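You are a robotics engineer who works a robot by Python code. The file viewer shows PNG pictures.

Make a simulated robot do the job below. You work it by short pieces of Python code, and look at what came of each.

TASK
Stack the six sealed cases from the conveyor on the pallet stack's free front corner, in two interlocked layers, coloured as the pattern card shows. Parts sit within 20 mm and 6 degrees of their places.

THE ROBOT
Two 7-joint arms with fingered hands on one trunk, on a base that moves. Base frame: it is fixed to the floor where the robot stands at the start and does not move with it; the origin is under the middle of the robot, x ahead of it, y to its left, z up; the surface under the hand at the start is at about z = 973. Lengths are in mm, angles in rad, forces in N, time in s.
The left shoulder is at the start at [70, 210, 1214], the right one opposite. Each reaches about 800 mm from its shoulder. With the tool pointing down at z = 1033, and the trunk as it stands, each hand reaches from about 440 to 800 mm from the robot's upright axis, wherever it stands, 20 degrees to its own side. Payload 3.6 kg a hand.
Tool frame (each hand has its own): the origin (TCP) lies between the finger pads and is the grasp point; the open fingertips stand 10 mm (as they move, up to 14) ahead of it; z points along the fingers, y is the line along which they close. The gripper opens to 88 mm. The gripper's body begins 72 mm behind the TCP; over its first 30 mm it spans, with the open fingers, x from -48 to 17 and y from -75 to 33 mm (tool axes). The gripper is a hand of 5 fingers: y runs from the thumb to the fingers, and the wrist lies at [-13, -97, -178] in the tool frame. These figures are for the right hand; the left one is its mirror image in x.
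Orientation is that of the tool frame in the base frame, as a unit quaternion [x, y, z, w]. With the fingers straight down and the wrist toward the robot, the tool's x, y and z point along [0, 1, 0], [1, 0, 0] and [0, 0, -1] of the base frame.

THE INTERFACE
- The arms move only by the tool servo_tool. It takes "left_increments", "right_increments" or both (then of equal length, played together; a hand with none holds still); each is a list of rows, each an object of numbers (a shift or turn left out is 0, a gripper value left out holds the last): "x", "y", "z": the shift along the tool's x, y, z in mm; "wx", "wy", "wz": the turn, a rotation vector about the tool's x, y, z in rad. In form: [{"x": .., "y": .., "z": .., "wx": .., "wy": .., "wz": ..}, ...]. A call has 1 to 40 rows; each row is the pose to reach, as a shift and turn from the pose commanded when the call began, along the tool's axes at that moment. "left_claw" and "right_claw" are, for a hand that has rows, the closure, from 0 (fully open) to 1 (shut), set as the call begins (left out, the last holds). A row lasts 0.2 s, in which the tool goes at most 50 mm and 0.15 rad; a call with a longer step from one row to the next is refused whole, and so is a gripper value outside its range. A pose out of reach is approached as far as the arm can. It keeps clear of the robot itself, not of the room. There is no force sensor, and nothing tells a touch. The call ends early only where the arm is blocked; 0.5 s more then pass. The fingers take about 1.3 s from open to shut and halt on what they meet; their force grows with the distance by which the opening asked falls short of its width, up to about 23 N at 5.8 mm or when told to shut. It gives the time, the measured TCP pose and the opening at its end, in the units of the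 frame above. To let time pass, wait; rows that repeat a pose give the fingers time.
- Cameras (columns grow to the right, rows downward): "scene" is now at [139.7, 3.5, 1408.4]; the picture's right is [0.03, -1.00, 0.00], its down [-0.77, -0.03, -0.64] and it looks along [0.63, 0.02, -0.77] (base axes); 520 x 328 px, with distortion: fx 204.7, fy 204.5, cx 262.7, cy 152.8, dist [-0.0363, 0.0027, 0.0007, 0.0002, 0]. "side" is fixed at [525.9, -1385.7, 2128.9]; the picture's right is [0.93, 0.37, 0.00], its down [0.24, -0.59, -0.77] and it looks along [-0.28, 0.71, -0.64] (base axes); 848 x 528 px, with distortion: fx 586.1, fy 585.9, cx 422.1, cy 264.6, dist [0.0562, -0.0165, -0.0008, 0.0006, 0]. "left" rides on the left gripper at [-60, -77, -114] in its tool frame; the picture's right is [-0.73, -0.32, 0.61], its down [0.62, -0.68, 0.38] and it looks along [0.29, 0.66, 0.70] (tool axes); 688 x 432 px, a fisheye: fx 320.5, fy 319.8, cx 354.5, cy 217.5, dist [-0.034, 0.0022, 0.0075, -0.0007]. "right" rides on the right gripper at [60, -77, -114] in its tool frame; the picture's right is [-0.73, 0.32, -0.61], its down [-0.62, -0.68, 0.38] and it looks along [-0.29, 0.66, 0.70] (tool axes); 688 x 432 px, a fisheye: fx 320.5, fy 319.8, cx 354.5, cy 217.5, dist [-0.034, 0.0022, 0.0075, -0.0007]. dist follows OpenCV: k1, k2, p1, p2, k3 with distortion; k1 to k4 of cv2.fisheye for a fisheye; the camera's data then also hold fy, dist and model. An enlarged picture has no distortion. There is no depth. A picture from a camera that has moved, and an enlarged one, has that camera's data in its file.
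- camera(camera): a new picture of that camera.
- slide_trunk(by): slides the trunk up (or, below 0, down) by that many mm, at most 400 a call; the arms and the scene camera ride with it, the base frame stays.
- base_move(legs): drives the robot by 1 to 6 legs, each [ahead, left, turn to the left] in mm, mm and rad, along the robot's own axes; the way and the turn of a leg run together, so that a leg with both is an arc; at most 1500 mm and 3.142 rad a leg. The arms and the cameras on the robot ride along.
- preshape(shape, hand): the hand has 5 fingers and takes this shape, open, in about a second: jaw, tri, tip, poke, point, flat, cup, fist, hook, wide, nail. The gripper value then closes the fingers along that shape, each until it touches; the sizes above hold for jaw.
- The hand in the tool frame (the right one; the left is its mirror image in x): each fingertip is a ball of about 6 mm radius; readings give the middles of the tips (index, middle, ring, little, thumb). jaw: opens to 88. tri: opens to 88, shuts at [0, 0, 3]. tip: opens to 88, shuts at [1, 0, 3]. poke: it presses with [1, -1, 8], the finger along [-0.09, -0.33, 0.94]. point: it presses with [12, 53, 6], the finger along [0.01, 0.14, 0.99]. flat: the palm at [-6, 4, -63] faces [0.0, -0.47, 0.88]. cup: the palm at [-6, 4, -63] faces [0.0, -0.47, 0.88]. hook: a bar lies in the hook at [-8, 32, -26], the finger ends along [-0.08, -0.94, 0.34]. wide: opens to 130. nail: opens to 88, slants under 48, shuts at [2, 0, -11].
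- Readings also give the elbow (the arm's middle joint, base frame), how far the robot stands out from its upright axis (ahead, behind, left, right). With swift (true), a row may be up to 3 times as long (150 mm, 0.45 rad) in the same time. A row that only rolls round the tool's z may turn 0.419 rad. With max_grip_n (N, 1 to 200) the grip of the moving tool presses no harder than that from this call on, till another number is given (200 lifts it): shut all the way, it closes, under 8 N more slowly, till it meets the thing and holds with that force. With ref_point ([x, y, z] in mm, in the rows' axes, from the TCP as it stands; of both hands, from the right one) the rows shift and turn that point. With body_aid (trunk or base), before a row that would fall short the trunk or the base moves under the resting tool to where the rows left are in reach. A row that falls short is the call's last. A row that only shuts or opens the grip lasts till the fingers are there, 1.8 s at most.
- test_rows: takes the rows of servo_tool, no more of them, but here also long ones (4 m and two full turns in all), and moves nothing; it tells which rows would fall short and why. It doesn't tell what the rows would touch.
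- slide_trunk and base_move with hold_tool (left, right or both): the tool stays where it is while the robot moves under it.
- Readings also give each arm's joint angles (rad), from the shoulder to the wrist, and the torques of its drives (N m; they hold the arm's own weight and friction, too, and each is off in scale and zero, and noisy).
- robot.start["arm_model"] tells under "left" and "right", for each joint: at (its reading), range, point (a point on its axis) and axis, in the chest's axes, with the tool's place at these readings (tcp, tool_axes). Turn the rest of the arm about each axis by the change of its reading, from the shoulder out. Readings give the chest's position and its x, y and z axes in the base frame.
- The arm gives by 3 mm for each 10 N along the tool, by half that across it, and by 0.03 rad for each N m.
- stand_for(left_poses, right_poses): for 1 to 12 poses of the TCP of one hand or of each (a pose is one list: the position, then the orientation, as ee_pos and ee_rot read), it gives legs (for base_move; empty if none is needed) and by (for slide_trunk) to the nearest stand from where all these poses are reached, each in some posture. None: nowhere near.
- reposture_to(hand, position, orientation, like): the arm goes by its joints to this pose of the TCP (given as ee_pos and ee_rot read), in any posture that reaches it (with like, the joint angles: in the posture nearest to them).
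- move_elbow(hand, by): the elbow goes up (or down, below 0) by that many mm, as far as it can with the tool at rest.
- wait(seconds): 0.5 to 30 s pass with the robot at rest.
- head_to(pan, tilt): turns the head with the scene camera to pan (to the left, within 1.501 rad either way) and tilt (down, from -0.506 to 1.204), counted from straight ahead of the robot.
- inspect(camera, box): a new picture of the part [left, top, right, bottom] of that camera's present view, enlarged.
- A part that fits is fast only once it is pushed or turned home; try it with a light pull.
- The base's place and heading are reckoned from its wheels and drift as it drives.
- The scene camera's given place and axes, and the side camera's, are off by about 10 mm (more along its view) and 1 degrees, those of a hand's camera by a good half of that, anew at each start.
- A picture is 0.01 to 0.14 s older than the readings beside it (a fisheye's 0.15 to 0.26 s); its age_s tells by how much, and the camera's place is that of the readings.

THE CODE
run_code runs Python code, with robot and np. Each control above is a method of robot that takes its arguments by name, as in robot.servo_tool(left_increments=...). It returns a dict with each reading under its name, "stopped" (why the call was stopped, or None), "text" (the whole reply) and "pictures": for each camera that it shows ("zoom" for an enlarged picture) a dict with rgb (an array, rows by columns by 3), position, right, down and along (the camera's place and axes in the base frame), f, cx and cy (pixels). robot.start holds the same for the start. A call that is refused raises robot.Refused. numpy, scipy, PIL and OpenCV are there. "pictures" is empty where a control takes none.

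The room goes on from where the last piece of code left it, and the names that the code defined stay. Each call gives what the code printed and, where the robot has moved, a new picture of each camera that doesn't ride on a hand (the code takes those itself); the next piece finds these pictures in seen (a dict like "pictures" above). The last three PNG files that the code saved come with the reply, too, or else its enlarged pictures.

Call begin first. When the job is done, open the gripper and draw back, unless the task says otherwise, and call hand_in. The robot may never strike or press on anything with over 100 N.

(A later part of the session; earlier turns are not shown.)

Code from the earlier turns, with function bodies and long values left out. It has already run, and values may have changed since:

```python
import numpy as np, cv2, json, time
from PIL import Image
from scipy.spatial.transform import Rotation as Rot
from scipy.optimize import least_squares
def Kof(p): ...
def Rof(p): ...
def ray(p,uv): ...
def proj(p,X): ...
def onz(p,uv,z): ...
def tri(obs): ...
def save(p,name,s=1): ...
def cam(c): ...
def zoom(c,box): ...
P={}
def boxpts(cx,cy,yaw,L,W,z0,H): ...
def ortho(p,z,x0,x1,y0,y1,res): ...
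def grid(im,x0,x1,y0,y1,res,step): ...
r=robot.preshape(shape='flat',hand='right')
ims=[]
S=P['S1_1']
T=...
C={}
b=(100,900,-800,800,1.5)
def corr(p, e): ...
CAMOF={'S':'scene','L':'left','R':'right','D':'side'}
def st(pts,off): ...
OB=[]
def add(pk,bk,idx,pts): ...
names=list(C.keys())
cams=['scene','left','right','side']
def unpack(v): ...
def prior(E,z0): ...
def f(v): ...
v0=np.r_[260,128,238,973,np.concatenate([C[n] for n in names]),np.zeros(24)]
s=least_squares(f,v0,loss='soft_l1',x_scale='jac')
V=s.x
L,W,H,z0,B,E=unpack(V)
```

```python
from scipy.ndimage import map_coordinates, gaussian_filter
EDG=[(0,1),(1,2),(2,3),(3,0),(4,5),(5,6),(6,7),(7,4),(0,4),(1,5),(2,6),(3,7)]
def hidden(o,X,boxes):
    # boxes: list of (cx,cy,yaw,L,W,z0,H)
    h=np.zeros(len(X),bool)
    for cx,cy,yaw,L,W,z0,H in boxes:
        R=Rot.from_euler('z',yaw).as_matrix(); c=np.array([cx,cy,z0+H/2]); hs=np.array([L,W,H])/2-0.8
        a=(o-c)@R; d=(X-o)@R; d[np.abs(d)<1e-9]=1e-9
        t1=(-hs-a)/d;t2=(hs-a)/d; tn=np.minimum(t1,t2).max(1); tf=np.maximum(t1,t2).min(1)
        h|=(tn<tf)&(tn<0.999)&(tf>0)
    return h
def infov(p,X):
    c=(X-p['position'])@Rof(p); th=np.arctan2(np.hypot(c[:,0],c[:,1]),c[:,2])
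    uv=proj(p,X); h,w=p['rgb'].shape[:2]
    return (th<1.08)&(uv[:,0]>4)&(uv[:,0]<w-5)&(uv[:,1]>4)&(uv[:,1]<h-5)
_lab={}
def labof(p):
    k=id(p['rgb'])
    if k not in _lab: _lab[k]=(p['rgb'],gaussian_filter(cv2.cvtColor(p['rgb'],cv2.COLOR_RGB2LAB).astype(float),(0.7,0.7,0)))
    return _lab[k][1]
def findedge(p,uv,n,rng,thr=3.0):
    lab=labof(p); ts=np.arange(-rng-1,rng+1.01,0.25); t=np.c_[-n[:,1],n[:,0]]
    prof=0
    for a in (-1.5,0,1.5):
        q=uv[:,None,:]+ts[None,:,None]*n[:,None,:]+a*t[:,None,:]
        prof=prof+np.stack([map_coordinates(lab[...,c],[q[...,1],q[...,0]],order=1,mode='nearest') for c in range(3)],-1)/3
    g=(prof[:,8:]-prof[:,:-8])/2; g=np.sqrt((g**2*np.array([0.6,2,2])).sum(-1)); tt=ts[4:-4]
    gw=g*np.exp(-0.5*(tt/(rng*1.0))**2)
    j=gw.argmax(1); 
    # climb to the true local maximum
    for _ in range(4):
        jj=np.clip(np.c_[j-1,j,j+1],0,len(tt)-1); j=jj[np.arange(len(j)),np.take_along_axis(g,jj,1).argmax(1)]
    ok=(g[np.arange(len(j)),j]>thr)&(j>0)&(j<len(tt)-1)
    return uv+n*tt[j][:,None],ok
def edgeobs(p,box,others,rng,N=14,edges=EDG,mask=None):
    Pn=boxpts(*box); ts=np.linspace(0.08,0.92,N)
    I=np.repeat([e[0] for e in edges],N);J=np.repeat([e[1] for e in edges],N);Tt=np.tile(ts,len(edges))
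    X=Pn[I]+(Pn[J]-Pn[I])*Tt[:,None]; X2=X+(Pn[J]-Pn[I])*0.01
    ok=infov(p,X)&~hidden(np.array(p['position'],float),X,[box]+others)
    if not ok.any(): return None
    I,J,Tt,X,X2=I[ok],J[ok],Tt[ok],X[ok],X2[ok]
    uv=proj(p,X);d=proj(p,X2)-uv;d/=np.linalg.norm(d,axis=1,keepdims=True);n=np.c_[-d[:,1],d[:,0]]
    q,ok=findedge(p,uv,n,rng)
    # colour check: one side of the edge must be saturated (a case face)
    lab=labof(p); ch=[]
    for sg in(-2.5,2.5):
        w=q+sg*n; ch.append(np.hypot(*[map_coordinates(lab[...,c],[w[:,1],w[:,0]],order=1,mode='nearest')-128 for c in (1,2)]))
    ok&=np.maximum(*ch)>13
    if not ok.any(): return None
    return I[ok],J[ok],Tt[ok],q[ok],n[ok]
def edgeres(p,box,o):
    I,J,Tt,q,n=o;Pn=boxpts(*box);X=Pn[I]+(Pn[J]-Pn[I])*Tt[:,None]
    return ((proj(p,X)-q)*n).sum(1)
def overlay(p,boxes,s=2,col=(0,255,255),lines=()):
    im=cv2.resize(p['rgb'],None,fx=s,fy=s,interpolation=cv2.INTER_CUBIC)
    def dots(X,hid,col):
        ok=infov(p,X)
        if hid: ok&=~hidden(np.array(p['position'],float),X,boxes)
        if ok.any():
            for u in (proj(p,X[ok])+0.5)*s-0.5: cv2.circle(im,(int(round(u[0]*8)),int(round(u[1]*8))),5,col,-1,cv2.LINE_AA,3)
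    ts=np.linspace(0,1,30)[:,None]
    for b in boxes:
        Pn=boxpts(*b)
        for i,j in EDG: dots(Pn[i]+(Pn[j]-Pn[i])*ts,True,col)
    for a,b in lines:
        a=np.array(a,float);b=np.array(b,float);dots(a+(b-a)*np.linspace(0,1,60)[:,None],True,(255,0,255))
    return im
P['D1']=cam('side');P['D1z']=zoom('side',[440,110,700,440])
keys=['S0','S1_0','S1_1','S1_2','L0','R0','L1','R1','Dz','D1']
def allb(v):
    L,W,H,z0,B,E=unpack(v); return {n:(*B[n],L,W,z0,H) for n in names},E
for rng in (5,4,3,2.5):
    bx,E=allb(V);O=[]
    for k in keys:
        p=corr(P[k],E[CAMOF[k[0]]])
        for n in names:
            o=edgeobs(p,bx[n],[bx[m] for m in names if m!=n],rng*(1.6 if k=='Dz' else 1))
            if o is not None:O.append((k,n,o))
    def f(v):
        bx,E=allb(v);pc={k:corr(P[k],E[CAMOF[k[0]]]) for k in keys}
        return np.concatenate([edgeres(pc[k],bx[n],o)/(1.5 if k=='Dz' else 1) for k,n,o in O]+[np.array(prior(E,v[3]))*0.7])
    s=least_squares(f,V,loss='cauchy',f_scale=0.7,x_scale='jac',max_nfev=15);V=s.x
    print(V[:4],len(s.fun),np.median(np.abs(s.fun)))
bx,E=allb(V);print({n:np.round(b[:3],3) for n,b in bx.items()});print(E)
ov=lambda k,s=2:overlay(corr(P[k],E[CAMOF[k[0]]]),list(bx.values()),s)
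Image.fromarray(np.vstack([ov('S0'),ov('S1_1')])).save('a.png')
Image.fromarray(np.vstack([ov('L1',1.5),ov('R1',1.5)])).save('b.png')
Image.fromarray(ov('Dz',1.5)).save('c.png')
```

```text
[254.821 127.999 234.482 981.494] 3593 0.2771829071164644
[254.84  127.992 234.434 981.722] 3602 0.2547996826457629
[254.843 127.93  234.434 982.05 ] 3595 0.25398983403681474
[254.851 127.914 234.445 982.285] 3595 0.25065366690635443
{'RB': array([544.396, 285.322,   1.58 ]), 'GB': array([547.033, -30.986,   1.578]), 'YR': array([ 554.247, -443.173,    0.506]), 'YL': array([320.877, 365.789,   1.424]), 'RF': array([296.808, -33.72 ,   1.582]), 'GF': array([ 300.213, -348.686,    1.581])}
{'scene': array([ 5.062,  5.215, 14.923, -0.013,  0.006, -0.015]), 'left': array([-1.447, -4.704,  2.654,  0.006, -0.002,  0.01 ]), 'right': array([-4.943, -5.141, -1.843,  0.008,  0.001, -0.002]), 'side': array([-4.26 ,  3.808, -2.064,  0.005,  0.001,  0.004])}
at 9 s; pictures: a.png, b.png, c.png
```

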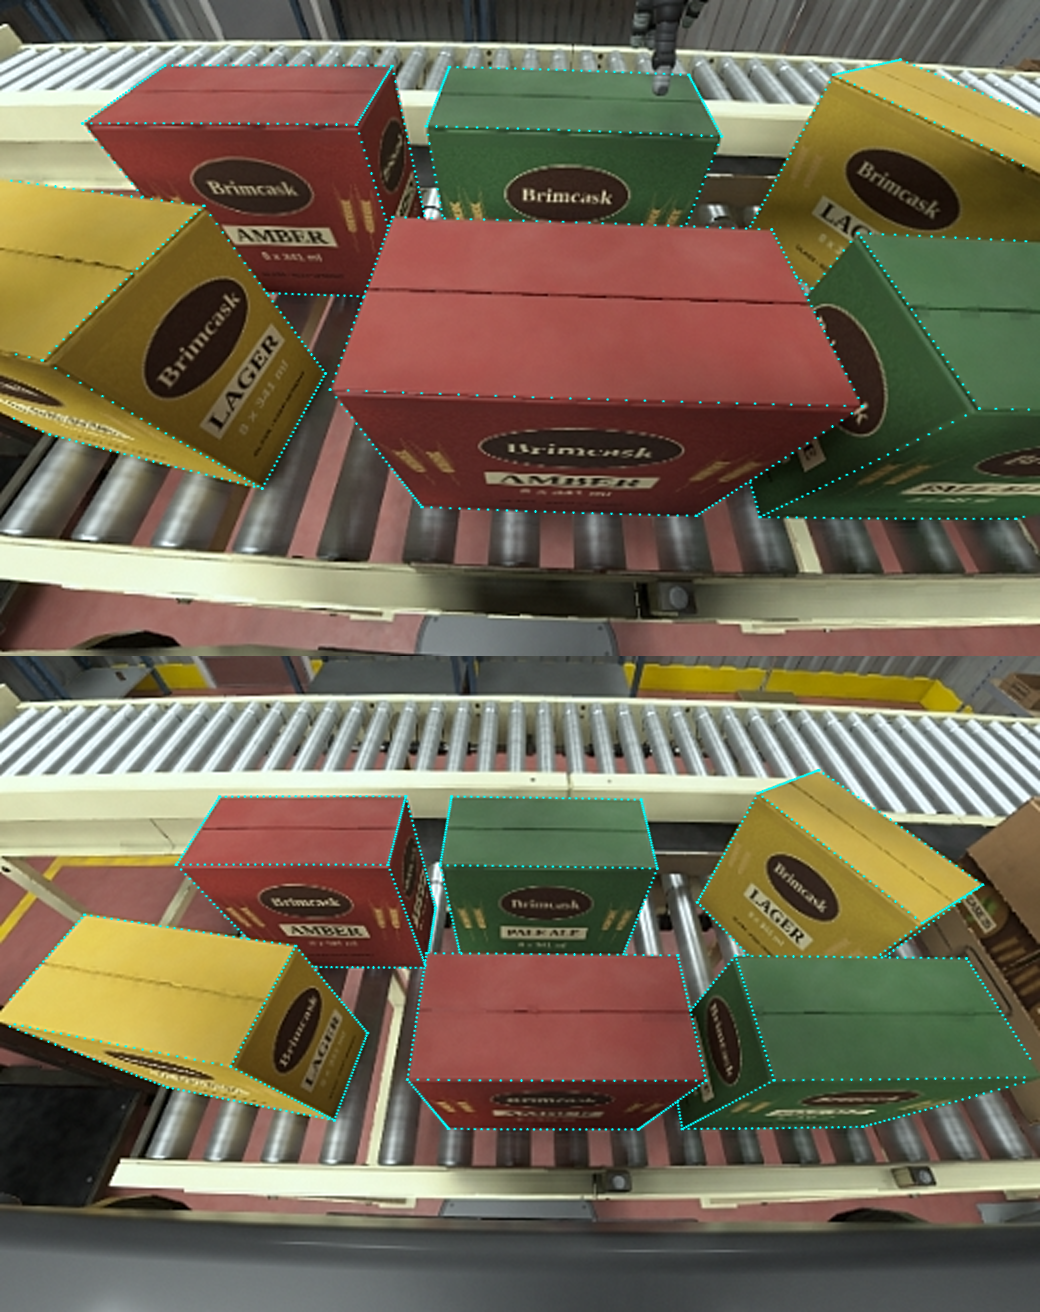

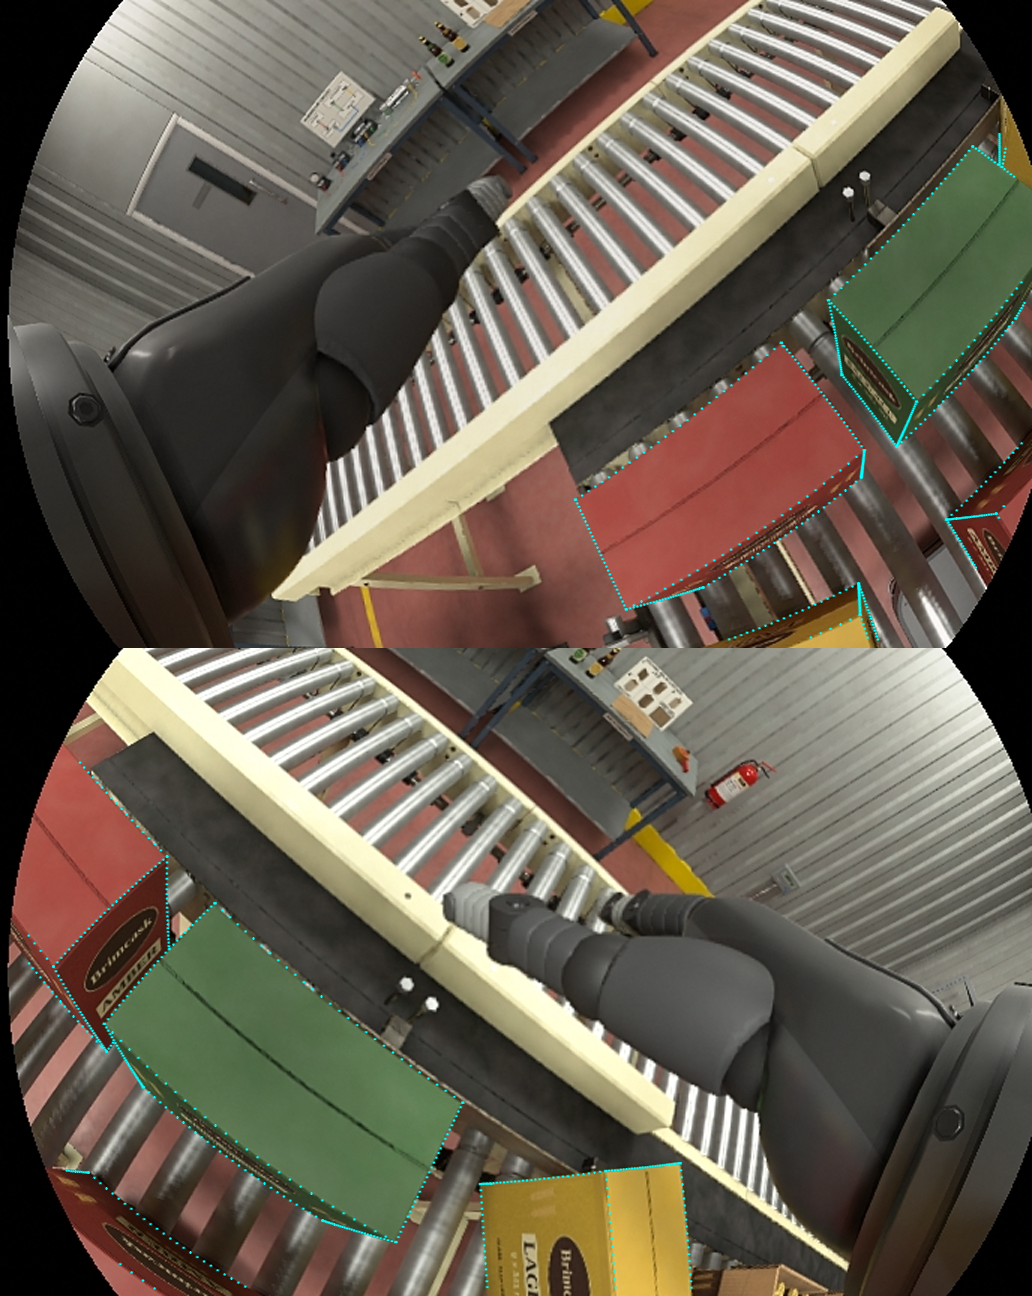

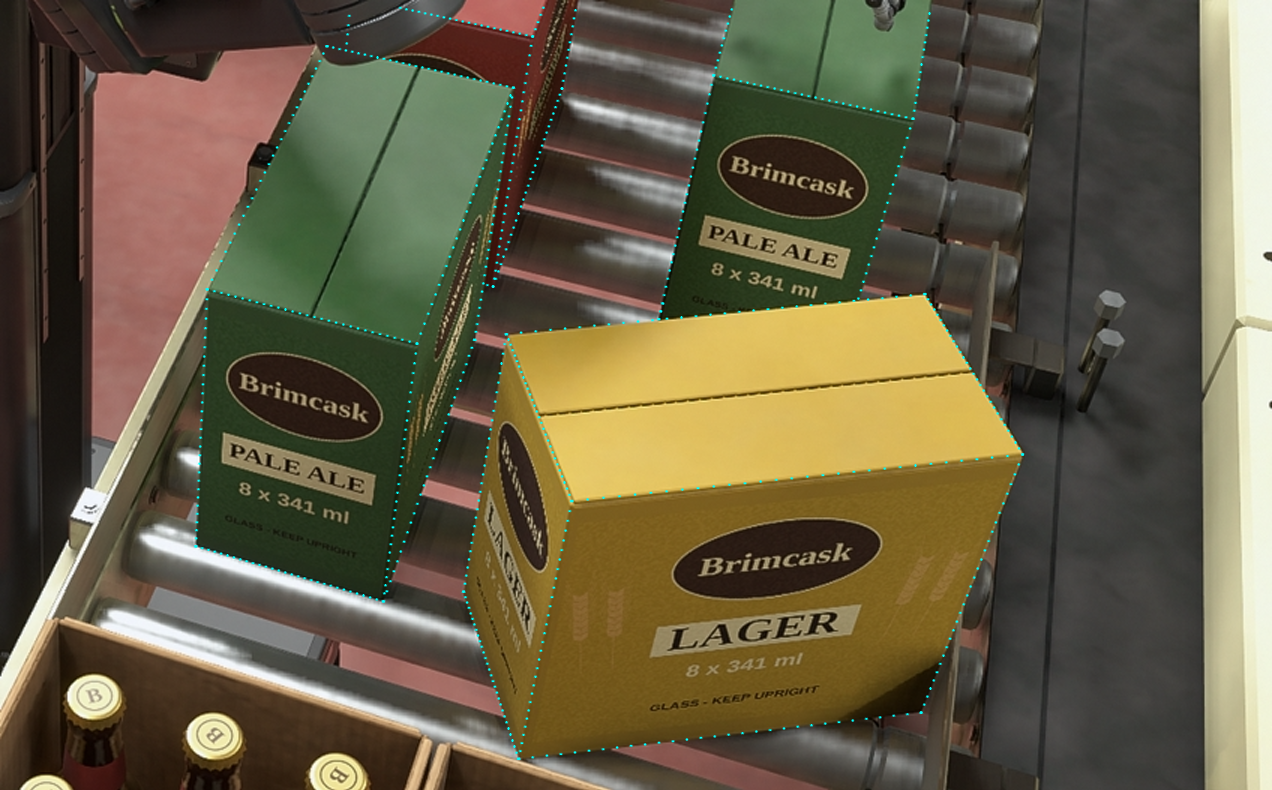

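```python
AM=robot.start['arm_model']
def fk(h,q):
    m=AM[h];R=np.eye(3);t=np.zeros(3);pts=[];axs=[]
    for i in range(7):
        a=np.array(m['axis'][i]);a=a/np.linalg.norm(a);p=np.array(m['point'][i])
        pts.append(R@p+t);axs.append(R@a)
        Ri=Rot.from_rotvec(a*(q[i]-m['at'][i])).as_matrix()
        t=R@(p-Ri@p)+t;R=R@Ri
    return R@np.array(m['tcp'])+t,R@np.array(m['tool_axes']).T,np.array(pts),np.array(axs)
FT=np.array([0,.883,.469]);FT/=np.linalg.norm(FT);NT=np.array([0,-FT[2],FT[1]])
PALM={'right':np.array([-6,4,-63.]),'left':np.array([6,4,-63.])}
def handR(f,n):
    f=np.array(f,float);n=np.array(n,float);n/=np.linalg.norm(n);f=f-n*(f@n);f/=np.linalg.norm(f)
    y=FT[1]*f+NT[1]*n;z=FT[2]*f+NT[2]*n
    return np.c_[np.cross(y,z),y,z]
def Rz(a): return Rot.from_euler('z',a).as_matrix()
def grip(h,c,psi,half,a,toe=0.0,off=0.0):
    # c: point between the palms; psi: heading of the grip's "ahead"; a: fingers' pitch below level; toe>0: fingertips turned in
    sg=1 if h=='left' else -1
    f=np.array([np.cos(a),0,-np.sin(a)]);n=np.array([0,-sg,0.])
    f2=f*np.cos(toe)+n*np.sin(toe);n2=n*np.cos(toe)-f*np.sin(toe)
    R=Rz(psi)@handR(f2,n2);palm=np.array(c,float)+Rz(psi)@np.array([off,sg*half,0])
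    return palm-R@PALM[h],R
def ik(h,p,R,q0=None,n=12,seed=0):
    rg=np.array(AM[h]['range']);rs=np.random.RandomState(seed);out=[]
    mid=rg.mean(1);hw=(rg[:,1]-rg[:,0])/2
    for k in range(n):
        x0=np.clip(q0,rg[:,0]+1e-3,rg[:,1]-1e-3) if (q0 is not None and k==0) else mid+hw*rs.uniform(-.7,.7,7)
        def f(q):
            pp,RR,_,_=fk(h,q);return np.r_[pp-p,200*Rot.from_matrix(RR@R.T).as_rotvec(),1.0*((q-mid)/hw)**3]
        s=least_squares(f,x0,bounds=(rg[:,0],rg[:,1]),max_nfev=60)
        if np.abs(s.fun[:6]).max()<1: out.append((s.cost,s.x))
    out.sort(key=lambda x:x[0]);return [o[1] for o in out]
def state():
    global ST; ST=robot.wait(seconds=0.5); return ST
def chest(r): return np.array(r['chest position']),np.array(r['chest axes']).T
def pose(r,h): return np.array(r[h+'_ee_pos'],float),Rot.from_quat(r[h+'_ee_rot']).as_matrix()
def jac(h,q,pt):
    p,R,pts,axs=fk(h,q);return np.vstack([np.cross(axs,(pt-pts)/1000).T,axs.T])
for a in (0.5,0.8,1.1,1.4):
  for c in ([450,0,-230],[547,0,-230]):
    for h in ('right',):
        p,R=grip(h,c,0,128,a);qs=ik(h,p,R,n=5)
        if qs:
            q=qs[0];pp,RR,pts,axs=fk(h,q);J=jac(h,q,pp+RR@PALM[h])
            print(a,c,q.round(2),'elbow',pts[3].round(),'tau',(J[:3].T@np.array([0,50,24])).round(1))
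```

```text
0.5 [450, 0, -230] [ 0.    0.42 -0.36  2.27  0.31 -0.96  1.94] elbow [  96. -328. -283.] tau [  9.2 -13.6 -13.6  14.9   4.7   5.7  -0.6]
0.5 [547, 0, -230] [ 0.31  0.4  -0.43  1.92  0.43 -0.88  1.9 ] elbow [ 179. -320. -265.] tau [ 11.5 -20.2 -12.7  16.8   4.5   5.5  -0.6]
0.8 [450, 0, -230] [ 0.38  0.75 -0.7   2.25  0.53 -1.11  2.42] elbow [ 176. -407. -211.] tau [  9.2 -19.7  -3.   16.7   2.9   7.7  -0.5]
0.8 [547, 0, -230] [ 0.65  0.66 -0.81  1.88  0.69 -1.    2.29] elbow [ 238. -383. -190.] tau [ 11.5 -25.3  -1.5  18.6   3.4   7.2  -0.5]
1.1 [450, 0, -230] [ 1.23  0.96 -1.56  2.17 -2.2   0.9  -0.32] elbow [ 256. -445.  -66.] tau [  9.2 -22.5  11.2  14.3   0.5  -8.4  -0.5]
1.1 [547, 0, -230] [ 1.32  0.79 -1.58  1.77 -1.94  0.81 -0.61] elbow [ 297. -408.  -57.] tau [ 11.5 -26.6  13.3  15.9   2.1  -7.8  -0.5]
1.4 [450, 0, -230] [ 1.44  0.9  -1.71  2.03 -1.72  0.92 -0.46] elbow [ 279. -432.  -32.] tau [  9.2 -20.8  14.   12.    2.3  -7.8  -0.4]
1.4 [547, 0, -230] [ 1.48  0.71 -1.72  1.6  -1.47  0.92 -0.78] elbow [ 318. -388.  -28.] tau [ 11.5 -25.2  16.   13.6   4.1  -6.4  -0.4]
at 9 s; pictures: none, as the robot has not moved
```

```python
CE={k:v.copy() for k,v in E.items()}
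CASE={n:np.array(b[:3]) for n,b in bx.items()}; LL,WW,ZC,HH=V[0],V[1],V[3],V[2]
robot.head_to(pan=0,tilt=0.8)
r=robot.base_move(legs=[[-300,0,0]]);print(r['robot x, y, heading'],r['stopped'])
P['S2']=cam('scene');P['L2']=cam('left');P['R2']=cam('right')
ims=[]
for i,pan in enumerate((1.45,-1.45)):
    robot.head_to(pan=pan,tilt=0.45); ims.append(cam('scene')['rgb'])
robot.head_to(pan=0,tilt=0.8)
Image.fromarray(np.vstack(ims)).resize((1040,1312),Image.LANCZOS).save('a.png')
```

```text
[-291.5, 1.4, -0.008] None
at 20 s; pictures: scene, side, a.png
```

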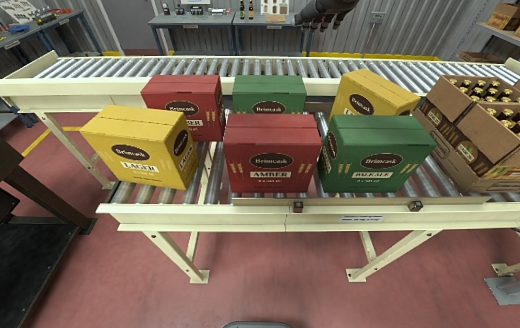

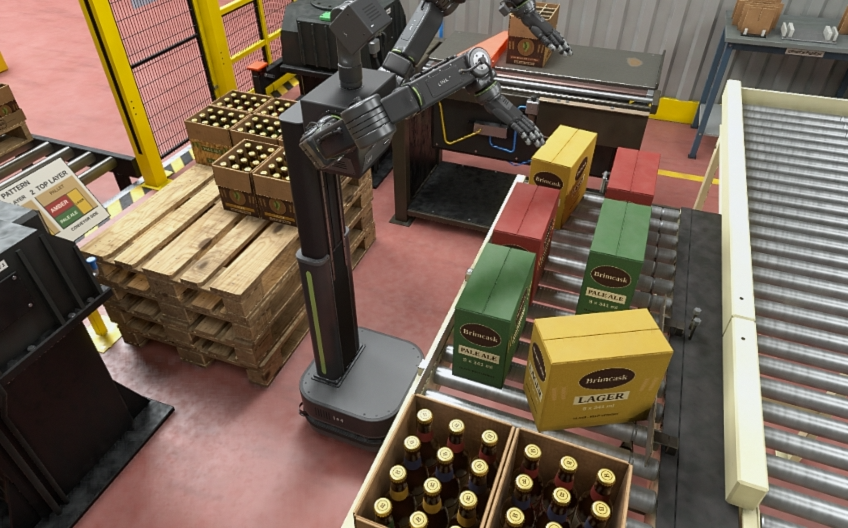

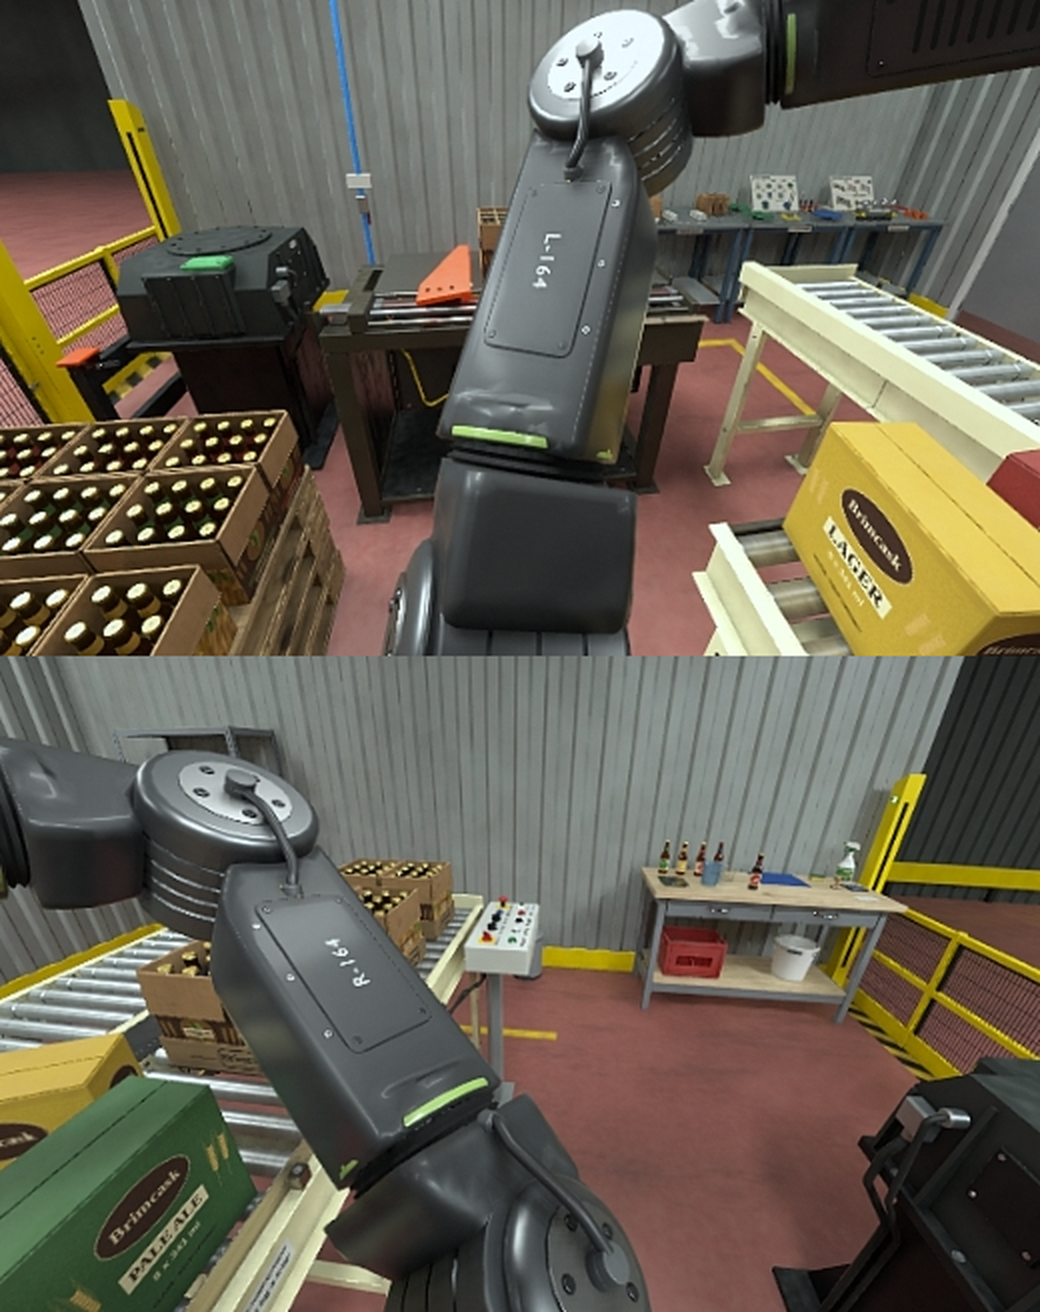

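```python
r=robot.base_move(legs=[[0,0,-3.13]]);print(r['robot x, y, heading'],r['stopped'])
robot.head_to(pan=0,tilt=0.8)
P['S3']=cam('scene');P['L3']=cam('left');P['R3']=cam('right');P['D3']=cam('side')
save(P['S3'],'a.png',2)
```

```text
[-292.3, 4.1, 3.087] None
at 28 s; pictures: scene, side, a.png
```

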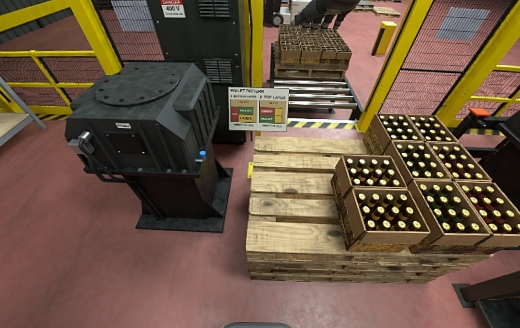

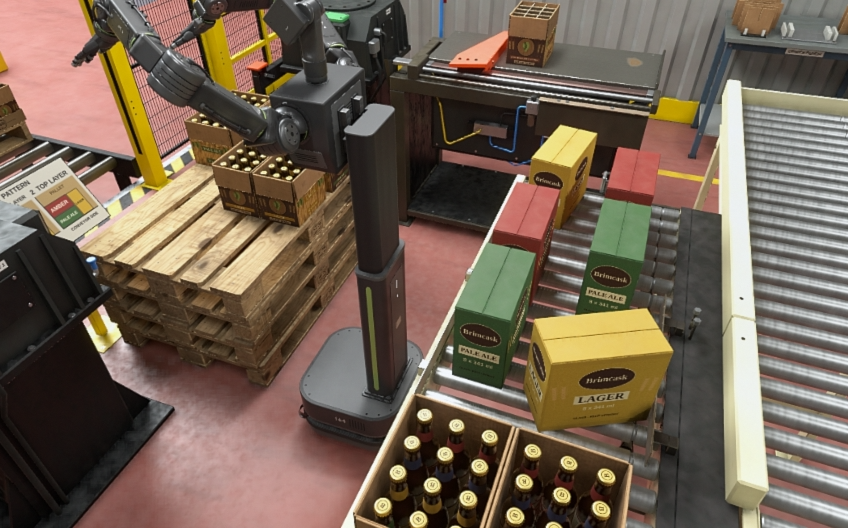

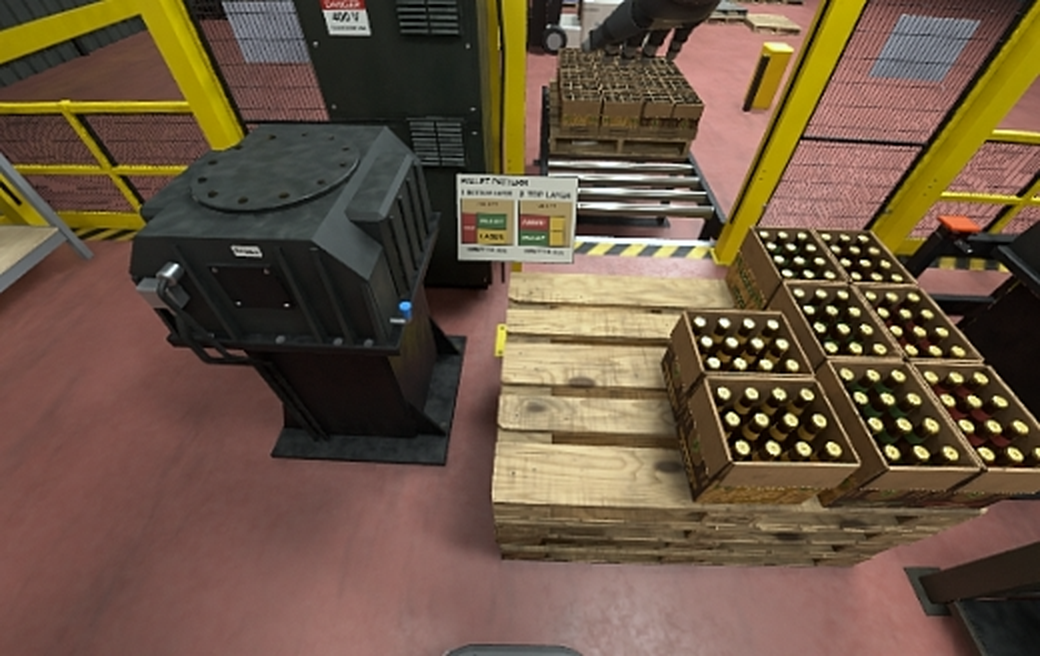

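```python
P['Scard']=zoom('scene',[220,82,298,134]);save(P['Scard'],'a.png',2)
P['Spal']=zoom('scene',[225,125,445,290]);save(P['Spal'],'b.png',2)
Image.fromarray(np.hstack([P['L3']['rgb'],P['R3']['rgb']])).save('c.png')
```

```text
at 28 s; pictures: a.png, b.png, c.png
```

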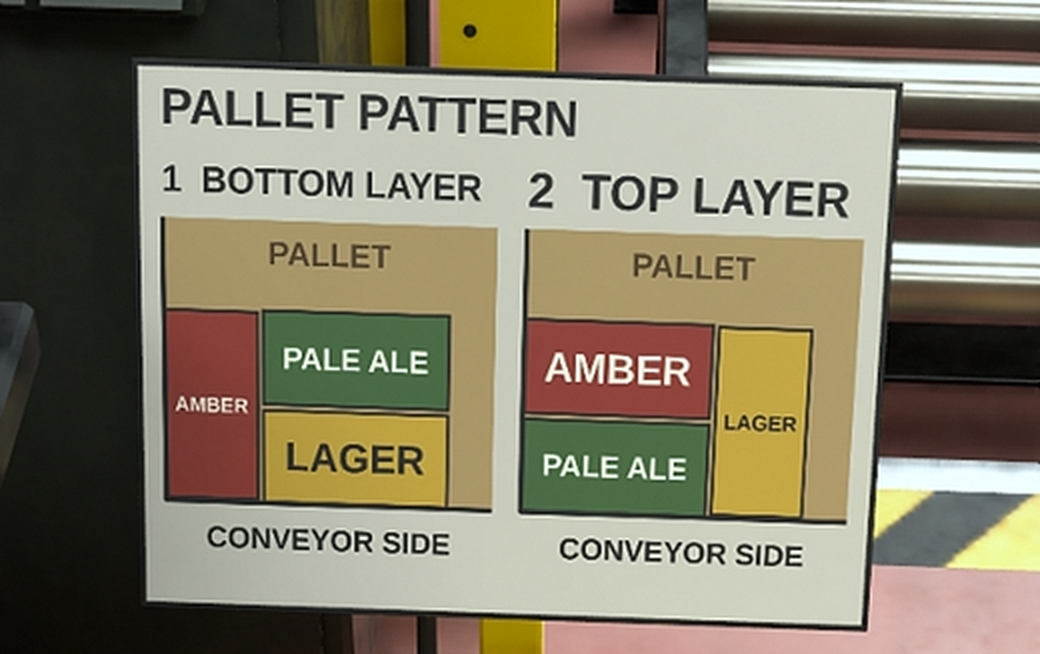

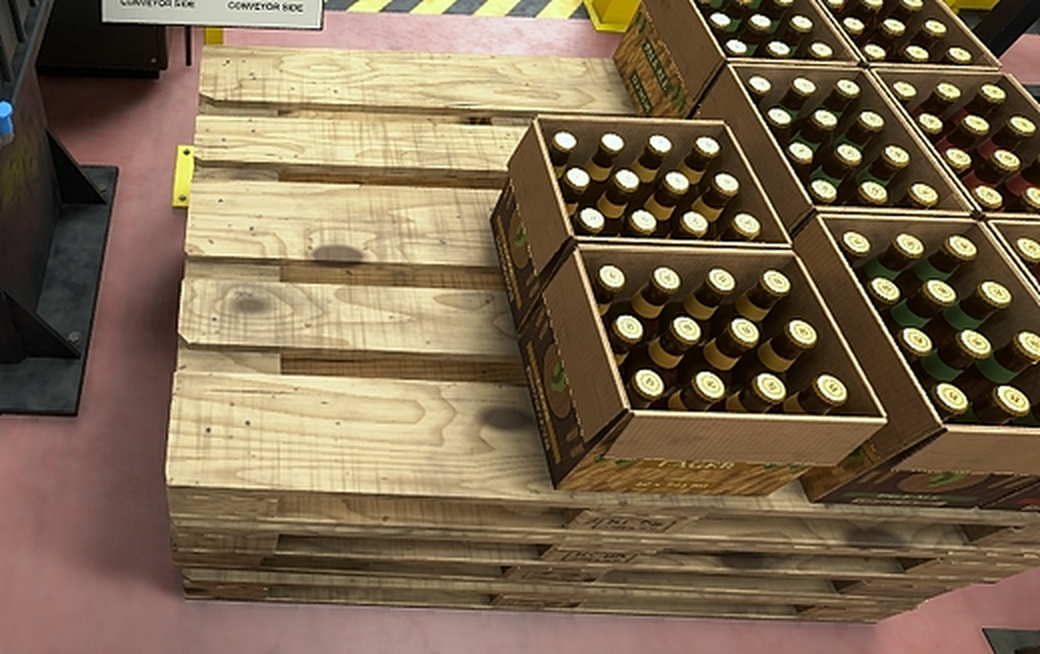

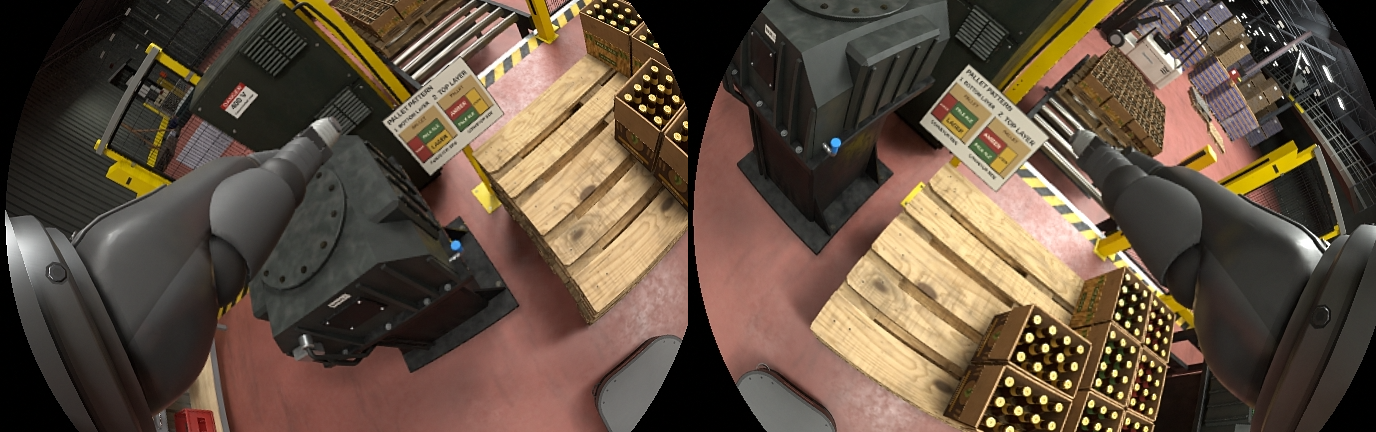

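```python
def cc(p,c): return corr(p,CE[c])
sp=cc(P['Spal'],'scene'); hf=lambda pts:(np.array(pts,float)+0.5)/2-0.5
print('pallet corners',onz(sp,hf([(168,486),(203,45),(553,490)]),576))
print('crate bottom',onz(sp,hf([(553,488),(769,494),(519,338),(490,214)]),576))
for z in (800,815,830): print('crate top',z,onz(sp,hf([(631,411),(885,420),(579,246),(792,252),(536,116),(724,121)]),z)[:,:2].round().tolist())
d3=cc(P['D3'],'side')
print(onz(d3,[(240,294),(370,157),(80,250)],576))
b=(-1650,-650,-300,800,1.3)
Image.fromarray(grid(ortho(sp,576,*b)[::-1,::-1][::-1,::-1].copy(),*b,100)).save('a.png')
P['Dpal']=zoom('side',[70,120,350,340])
Image.fromarray(grid(ortho(cc(P['Dpal'],'side'),576,*b),*b,100)).save('b.png')
save(P['Dpal'],'c.png',1.4)
```

```text
pallet corners [[ -762.645   -36.062   576.   ]
 [-1560.058    19.254   576.   ]
 [ -741.32    433.5     576.   ]]
crate bottom [[ -743.597   434.249   576.   ]
 [ -727.301   697.551   576.   ]
 [ -940.644   450.696   576.   ]
 [-1151.45    466.866   576.   ]]
crate top 800 [[-747.0, 444.0], [-729.0, 700.0], [-945.0, 460.0], [-929.0, 712.0], [-1155.0, 474.0], [-1139.0, 732.0]]
crate top 815 [[-741.0, 436.0], [-724.0, 687.0], [-935.0, 451.0], [-919.0, 699.0], [-1142.0, 465.0], [-1126.0, 718.0]]
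crate top 830 [[-736.0, 427.0], [-718.0, 674.0], [-926.0, 443.0], [-910.0, 685.0], [-1128.0, 456.0], [-1113.0, 704.0]]
[[ -767.708   -72.277   576.   ]
 [ -761.907  1092.409   576.   ]
 [-1553.98    -82.819   576.   ]]
at 28 s; pictures: a.png, b.png, c.png
```

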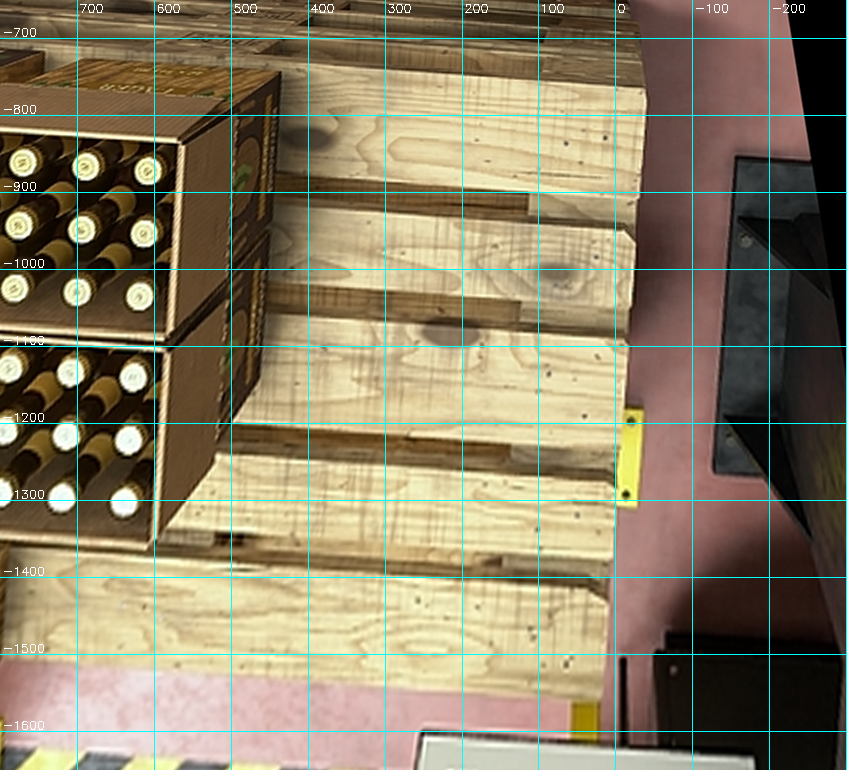

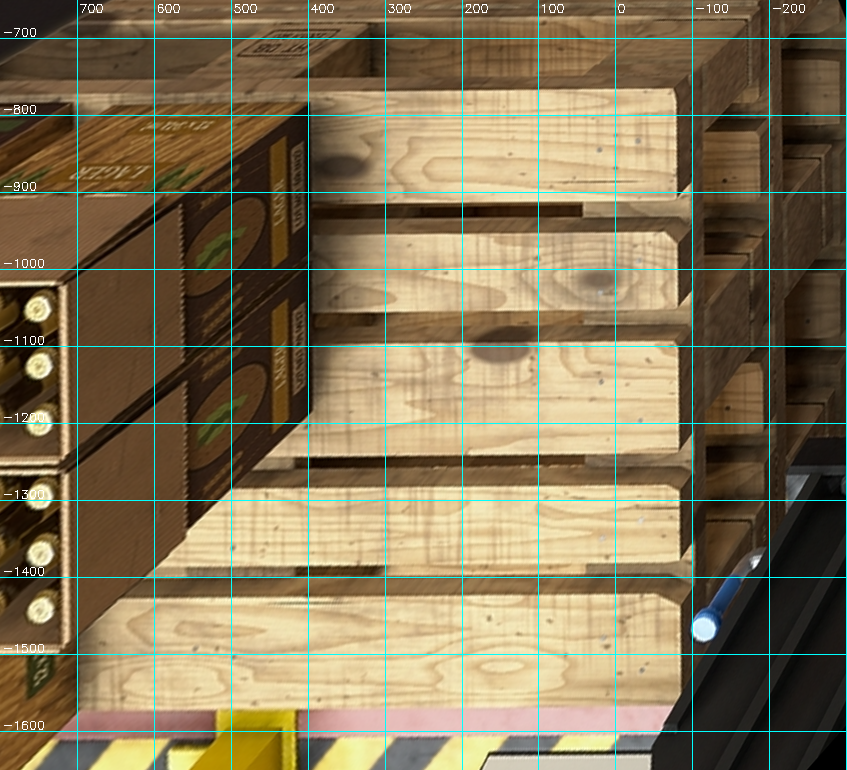

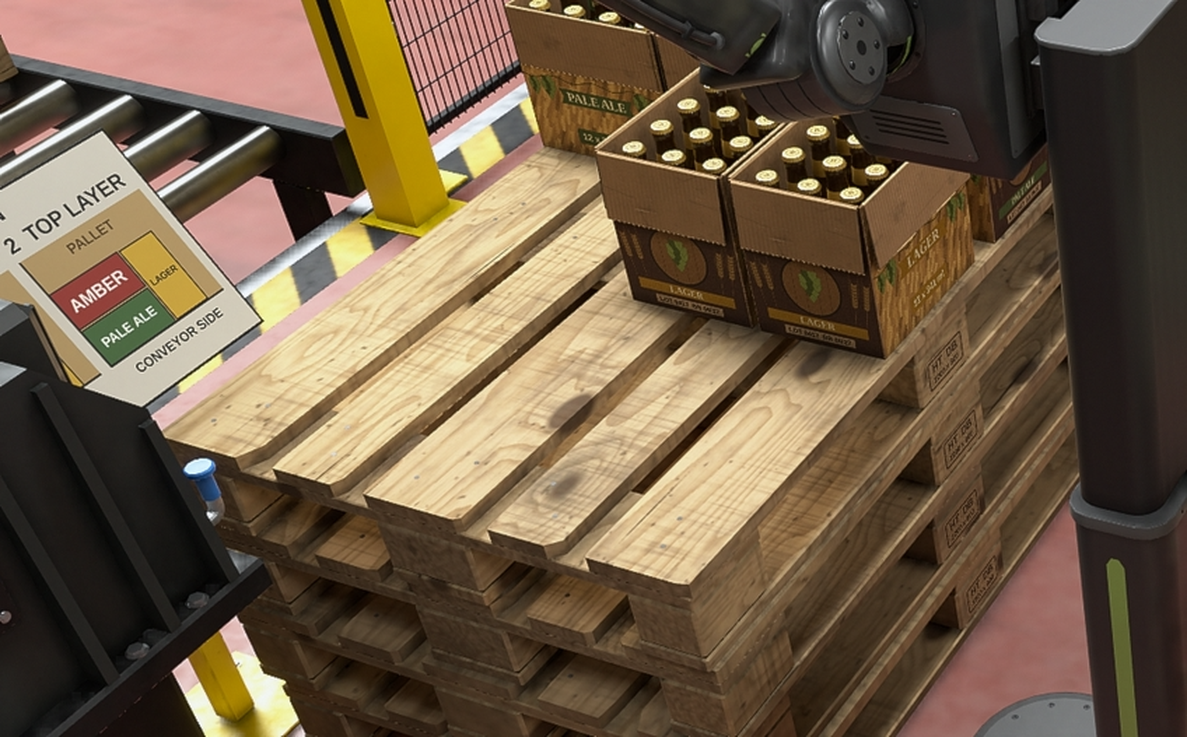

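```python
def ikloc(h,p,R,q0):
    rg=np.array(AM[h]['range']);mid=rg.mean(1);hw=(rg[:,1]-rg[:,0])/2
    def f(q):
        pp,RR,_,_=fk(h,q);return np.r_[pp-p,200*Rot.from_matrix(RR@R.T).as_rotvec(),1.0*((q-mid)/hw)**3]
    s=least_squares(f,np.clip(q0,rg[:,0]+1e-3,rg[:,1]-1e-3),bounds=(rg[:,0],rg[:,1]),max_nfev=80)
    return s.x,np.abs(s.fun[:6]).max()
for h in ('right','left'):
    p,R=grip(h,[450,0,-260],0,140,1.3);qs=ik(h,p,R,n=10)
    seen_=[]
    for q in qs:
        if any(np.abs(q-u).max()<0.5 for u in seen_): continue
        seen_.append(q);print(h,'branch')
        for psi in (0,-0.4,-0.8,-1.1,-1.4):
            p,R=grip(h,[450,0,-260],psi,140,1.3);q,e=ikloc(h,p,R,q)
            pp,RR,pts,axs=fk(h,q);J=jac(h,q,pp+RR@PALM[h])
            print('  ',psi,round(e,1),q.round(2),'elbow',pts[3].round(),'tau',(J[:3].T@(RR@NT*50+[0,0,24])).round(0))
```

```text
right branch
   0 0.0 [ 1.26  0.94 -1.62  2.05 -1.93  0.88 -0.47] elbow [ 261. -441.  -63.] tau [  9. -23.  12.  15.   2.  -8.  -0.]
   -0.4 0.0 [ 1.31  0.93 -1.76  2.3  -2.37  1.04  0.34] elbow [ 266. -439.  -59.] tau [ 13. -17.  16.   6.  -3.  -8.  -0.]
   -0.8 0.0 [ 1.71  0.54 -2.24  2.41 -2.51  1.2   1.32] elbow [ 341. -350.   21.] tau [16. -4. 19. -9. -8. -1. -0.]
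   -1.1 0.0 [ 1.92  0.11 -2.37  2.37 -2.3   1.19  1.94] elbow [ 363. -223.   85.] tau [ 18.   4.  10. -18.  -7.   4.  -0.]
   -1.4 0.0 [ 1.96 -0.12 -2.3   2.24 -1.99  1.19  2.2 ] elbow [ 354. -152.   96.] tau [ 19.   9.   1. -18.  -6.   6.  -0.]
right branch
   0 0.0 [ 1.07  0.93 -1.39  2.05  1.18 -1.    2.62] elbow [ 250. -440.  -94.] tau [  9. -24.  10.  15.   3.   8.  -0.]
   -0.4 2.5 [ 0.47  0.77 -0.82  2.29  0.7  -1.41  3.  ] elbow [ 190. -410. -200.] tau [ 13. -19.   5.  11.   0.   8.  -0.]
   -0.8 33.3 [-0.11  0.4  -0.55  2.41  0.08 -1.41  3.  ] elbow [  60. -317. -289.] tau [ 19. -13.  -0.  13.   0.   9.  -0.]
   -1.1 22.5 [-0.47 -0.4  -0.53  2.38 -0.68 -1.41  2.64] elbow [ -35.  -77. -258.] tau [ 20. -10. -11.   5.   3.   8.  -0.]
   -1.4 25.9 [-0.5  -0.4  -0.67  2.3  -0.9  -1.41  3.  ] elbow [ -43.  -74. -253.] tau [ 21. -10.  -7.   8.   0.   9.  -0.]
right branch
   0 0.0 [ 1.07  0.93 -1.39  2.05  1.18 -1.    2.62] elbow [ 250. -440.  -94.] tau [  9. -24.  10.  15.   3.   8.  -0.]
   -0.4 2.5 [ 0.47  0.77 -0.82  2.29  0.7  -1.41  3.  ] elbow [ 190. -410. -200.] tau [ 13. -19.   5.  11.   0.   8.  -0.]
   -0.8 33.3 [-0.11  0.4  -0.55  2.41  0.08 -1.41  3.  ] elbow [  60. -317. -289.] tau [ 19. -13.  -0.  13.   0.   9.  -0.]
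   -1.1 22.5 [-0.47 -0.4  -0.53  2.38 -0.68 -1.41  2.64] elbow [ -35.  -77. -258.] tau [ 20. -10. -11.   5.   3.   8.  -0.]
   -1.4 25.9 [-0.5  -0.4  -0.67  2.3  -0.9  -1.41  3.  ] elbow [ -43.  -74. -253.] tau [ 21. -10.  -7.   8.   0.   9.  -0.]
left branch
   0 0.0 [ 1.26  0.94 -1.62  2.05 -1.93  0.88 -0.47] elbow [260. 441. -63.] tau [  9. -23.  12.  15.   2.  -8.  -0.]
   -0.4 0.0 [ 1.36  0.79 -1.68  1.71 -1.45  0.91 -1.22] elbow [297. 408. -52.] tau [  5. -24.  10.  19.   6.  -4.  -0.]
   -0.8 0.0 [ 1.47  0.54 -1.82  1.32 -1.07  1.05 -1.85] elbow [342. 343. -34.] tau [  2. -22.   9.  19.   7.   1.  -0.]
   -1.1 0.0 [ 1.5   0.29 -1.93  0.97 -0.86  1.23 -2.26] elbow [367. 273. -29.] tau [  1. -19.   8.  16.   7.   5.  -0.]
   -1.4 1.1 [ 1.57 -0.09 -2.57  0.51 -0.19  1.41 -2.77] elbow [371. 166. -25.] tau [ -0. -14.   7.  10.   4.   7.  -0.]
left branch
   0 0.0 [ 1.06  0.94 -1.39  2.05  1.18 -0.99  2.62] elbow [249. 440. -94.] tau [  9. -24.  10.  15.   3.   8.  -0.]
   -0.4 0.0 [ 1.32  0.8  -1.62  1.71  1.66 -0.94  1.93] elbow [294. 409. -59.] tau [  5. -25.  10.  19.   6.   4.  -0.]
   -0.8 0.0 [ 1.41  0.55 -1.73  1.32  2.   -1.1   1.31] elbow [339. 346. -47.] tau [  2. -22.   8.  19.   7.  -1.  -0.]
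   -1.1 0.0 [ 1.46  0.31 -1.83  0.97  2.18 -1.27  0.91] elbow [365. 276. -40.] tau [  1. -19.   7.  17.   7.  -4.  -0.]
   -1.4 1.2 [ 1.56 -0.07 -2.48  0.52  2.86 -1.41  0.39] elbow [371. 170. -26.] tau [ -0. -14.   7.  10.   4.  -7.  -0.]
left branch
   0 0.0 [ 1.06  0.94 -1.39  2.05  1.18 -0.99  2.62] elbow [249. 440. -94.] tau [  9. -24.  10.  15.   3.   8.  -0.]
   -0.4 0.0 [ 1.32  0.8  -1.62  1.71  1.66 -0.94  1.93] elbow [294. 409. -59.] tau [  5. -25.  10.  19.   6.   4.  -0.]
   -0.8 0.0 [ 1.41  0.55 -1.73  1.32  2.   -1.1   1.31] elbow [339. 346. -47.] tau [  2. -22.   8.  19.   7.  -1.  -0.]
   -1.1 0.0 [ 1.46  0.31 -1.83  0.97  2.18 -1.27  0.91] elbow [365. 276. -40.] tau [  1. -19.   7.  17.   7.  -4.  -0.]
   -1.4 1.2 [ 1.56 -0.07 -2.48  0.52  2.86 -1.41  0.39] elbow [371. 170. -26.] tau [ -0. -14.   7.  10.   4.  -7.  -0.]
at 28 s; pictures: none, as the robot has not moved
```

```python
HS=('left','right')
def quat(R): return Rot.from_matrix(R).as_quat().tolist()
r=state();cp,cR=chest(r)
QB=np.array([1.26,0.94,-1.62,2.05,-1.93,0.88,-0.47])
for h in HS:
    p,R=grip(h,[470,0,-130],0,220,1.3);q,e=ikloc(h,p,R,QB);print(q,e)
    try:
        r=robot.reposture_to(hand=h,position=(cp+cR@p).tolist(),orientation=quat(cR@R),like=q.tolist())
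        print(r['stopped'],r[h+'_joint angles'],r[h+'_ee_pos'],cp+cR@p)
    except robot.Refused as e: print('refused',e)
print(r['text'])
```

```text
[ 1.7    1.155 -1.708  2.033 -1.431  1.031 -0.786] 0.0021414686191338593
None [1.616, 1.164, -1.623, 2.046, -1.464, 1.052, -0.778] [-787.6, -139.7, 1239.0] [-785.963 -139.072 1239.697]
[ 1.702  1.152 -1.71   2.035 -1.433  1.031 -0.782] 0.0021445279400484018
None [1.679, 1.161, -1.681, 2.051, -1.447, 1.04, -0.773] [-771.0, 185.3, 1239.1] [-770.364  185.508 1239.86 ]
t: 37.0
left_ee_pos: [-787.2, -139.1, 1239.3]
left_ee_rot: [0.847, -0.089, -0.103, -0.513]
left_grip_width: 0.0
left_shape: flat
left_fingertips: [[-8.8, 78.4, -18.6], [8.3, 89.3, -15.8], [27.5, 81.3, -20.7], [46.5, 63.2, -29.7], [-33.4, 48.6, -39.9]]
left_joint angles: [1.623, 1.164, -1.618, 2.044, -1.456, 1.061, -0.777]
left_joint torques: [9.79, -0.6, 6.36, -0.14, -0.01, -0.26, 0.05]
left_elbow: [-534.2, -466.0, 1400.9]
right_ee_pos: [-771.0, 185.3, 1239.1]
right_ee_rot: [-0.051, 0.851, -0.507, -0.127]
right_grip_width: 0.0
right_shape: flat
right_fingertips: [[9.3, 81.0, -21.3], [-8.2, 88.8, -16.6], [-27.1, 82.0, -20.6], [-45.5, 62.4, -29.8], [34.2, 46.8, -38.7]]
right_joint angles: [1.679, 1.161, -1.681, 2.051, -1.447, 1.04, -0.773]
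right_joint torques: [10.28, 0.85, 6.19, -1.2, 0.04, -0.56, -0.03]
right_elbow: [-486.2, 491.2, 1409.3]
trunk travel left (down, up): [-935.0, 5.0]
robot x, y, heading: [-292.3, 4.1, 3.087]
stands out: [536.0, 267.0, 547.0, 548.0]
chest position: [-297.5, 1.2, 1395.1]
chest axes: [[-0.9988, 0.048, -0.0025], [-0.048, -0.9988, 0.0], [-0.0025, 0.0001, 1.0]]
head pan, tilt: [0.0, 0.801]
at 37 s; pictures: scene, side
```

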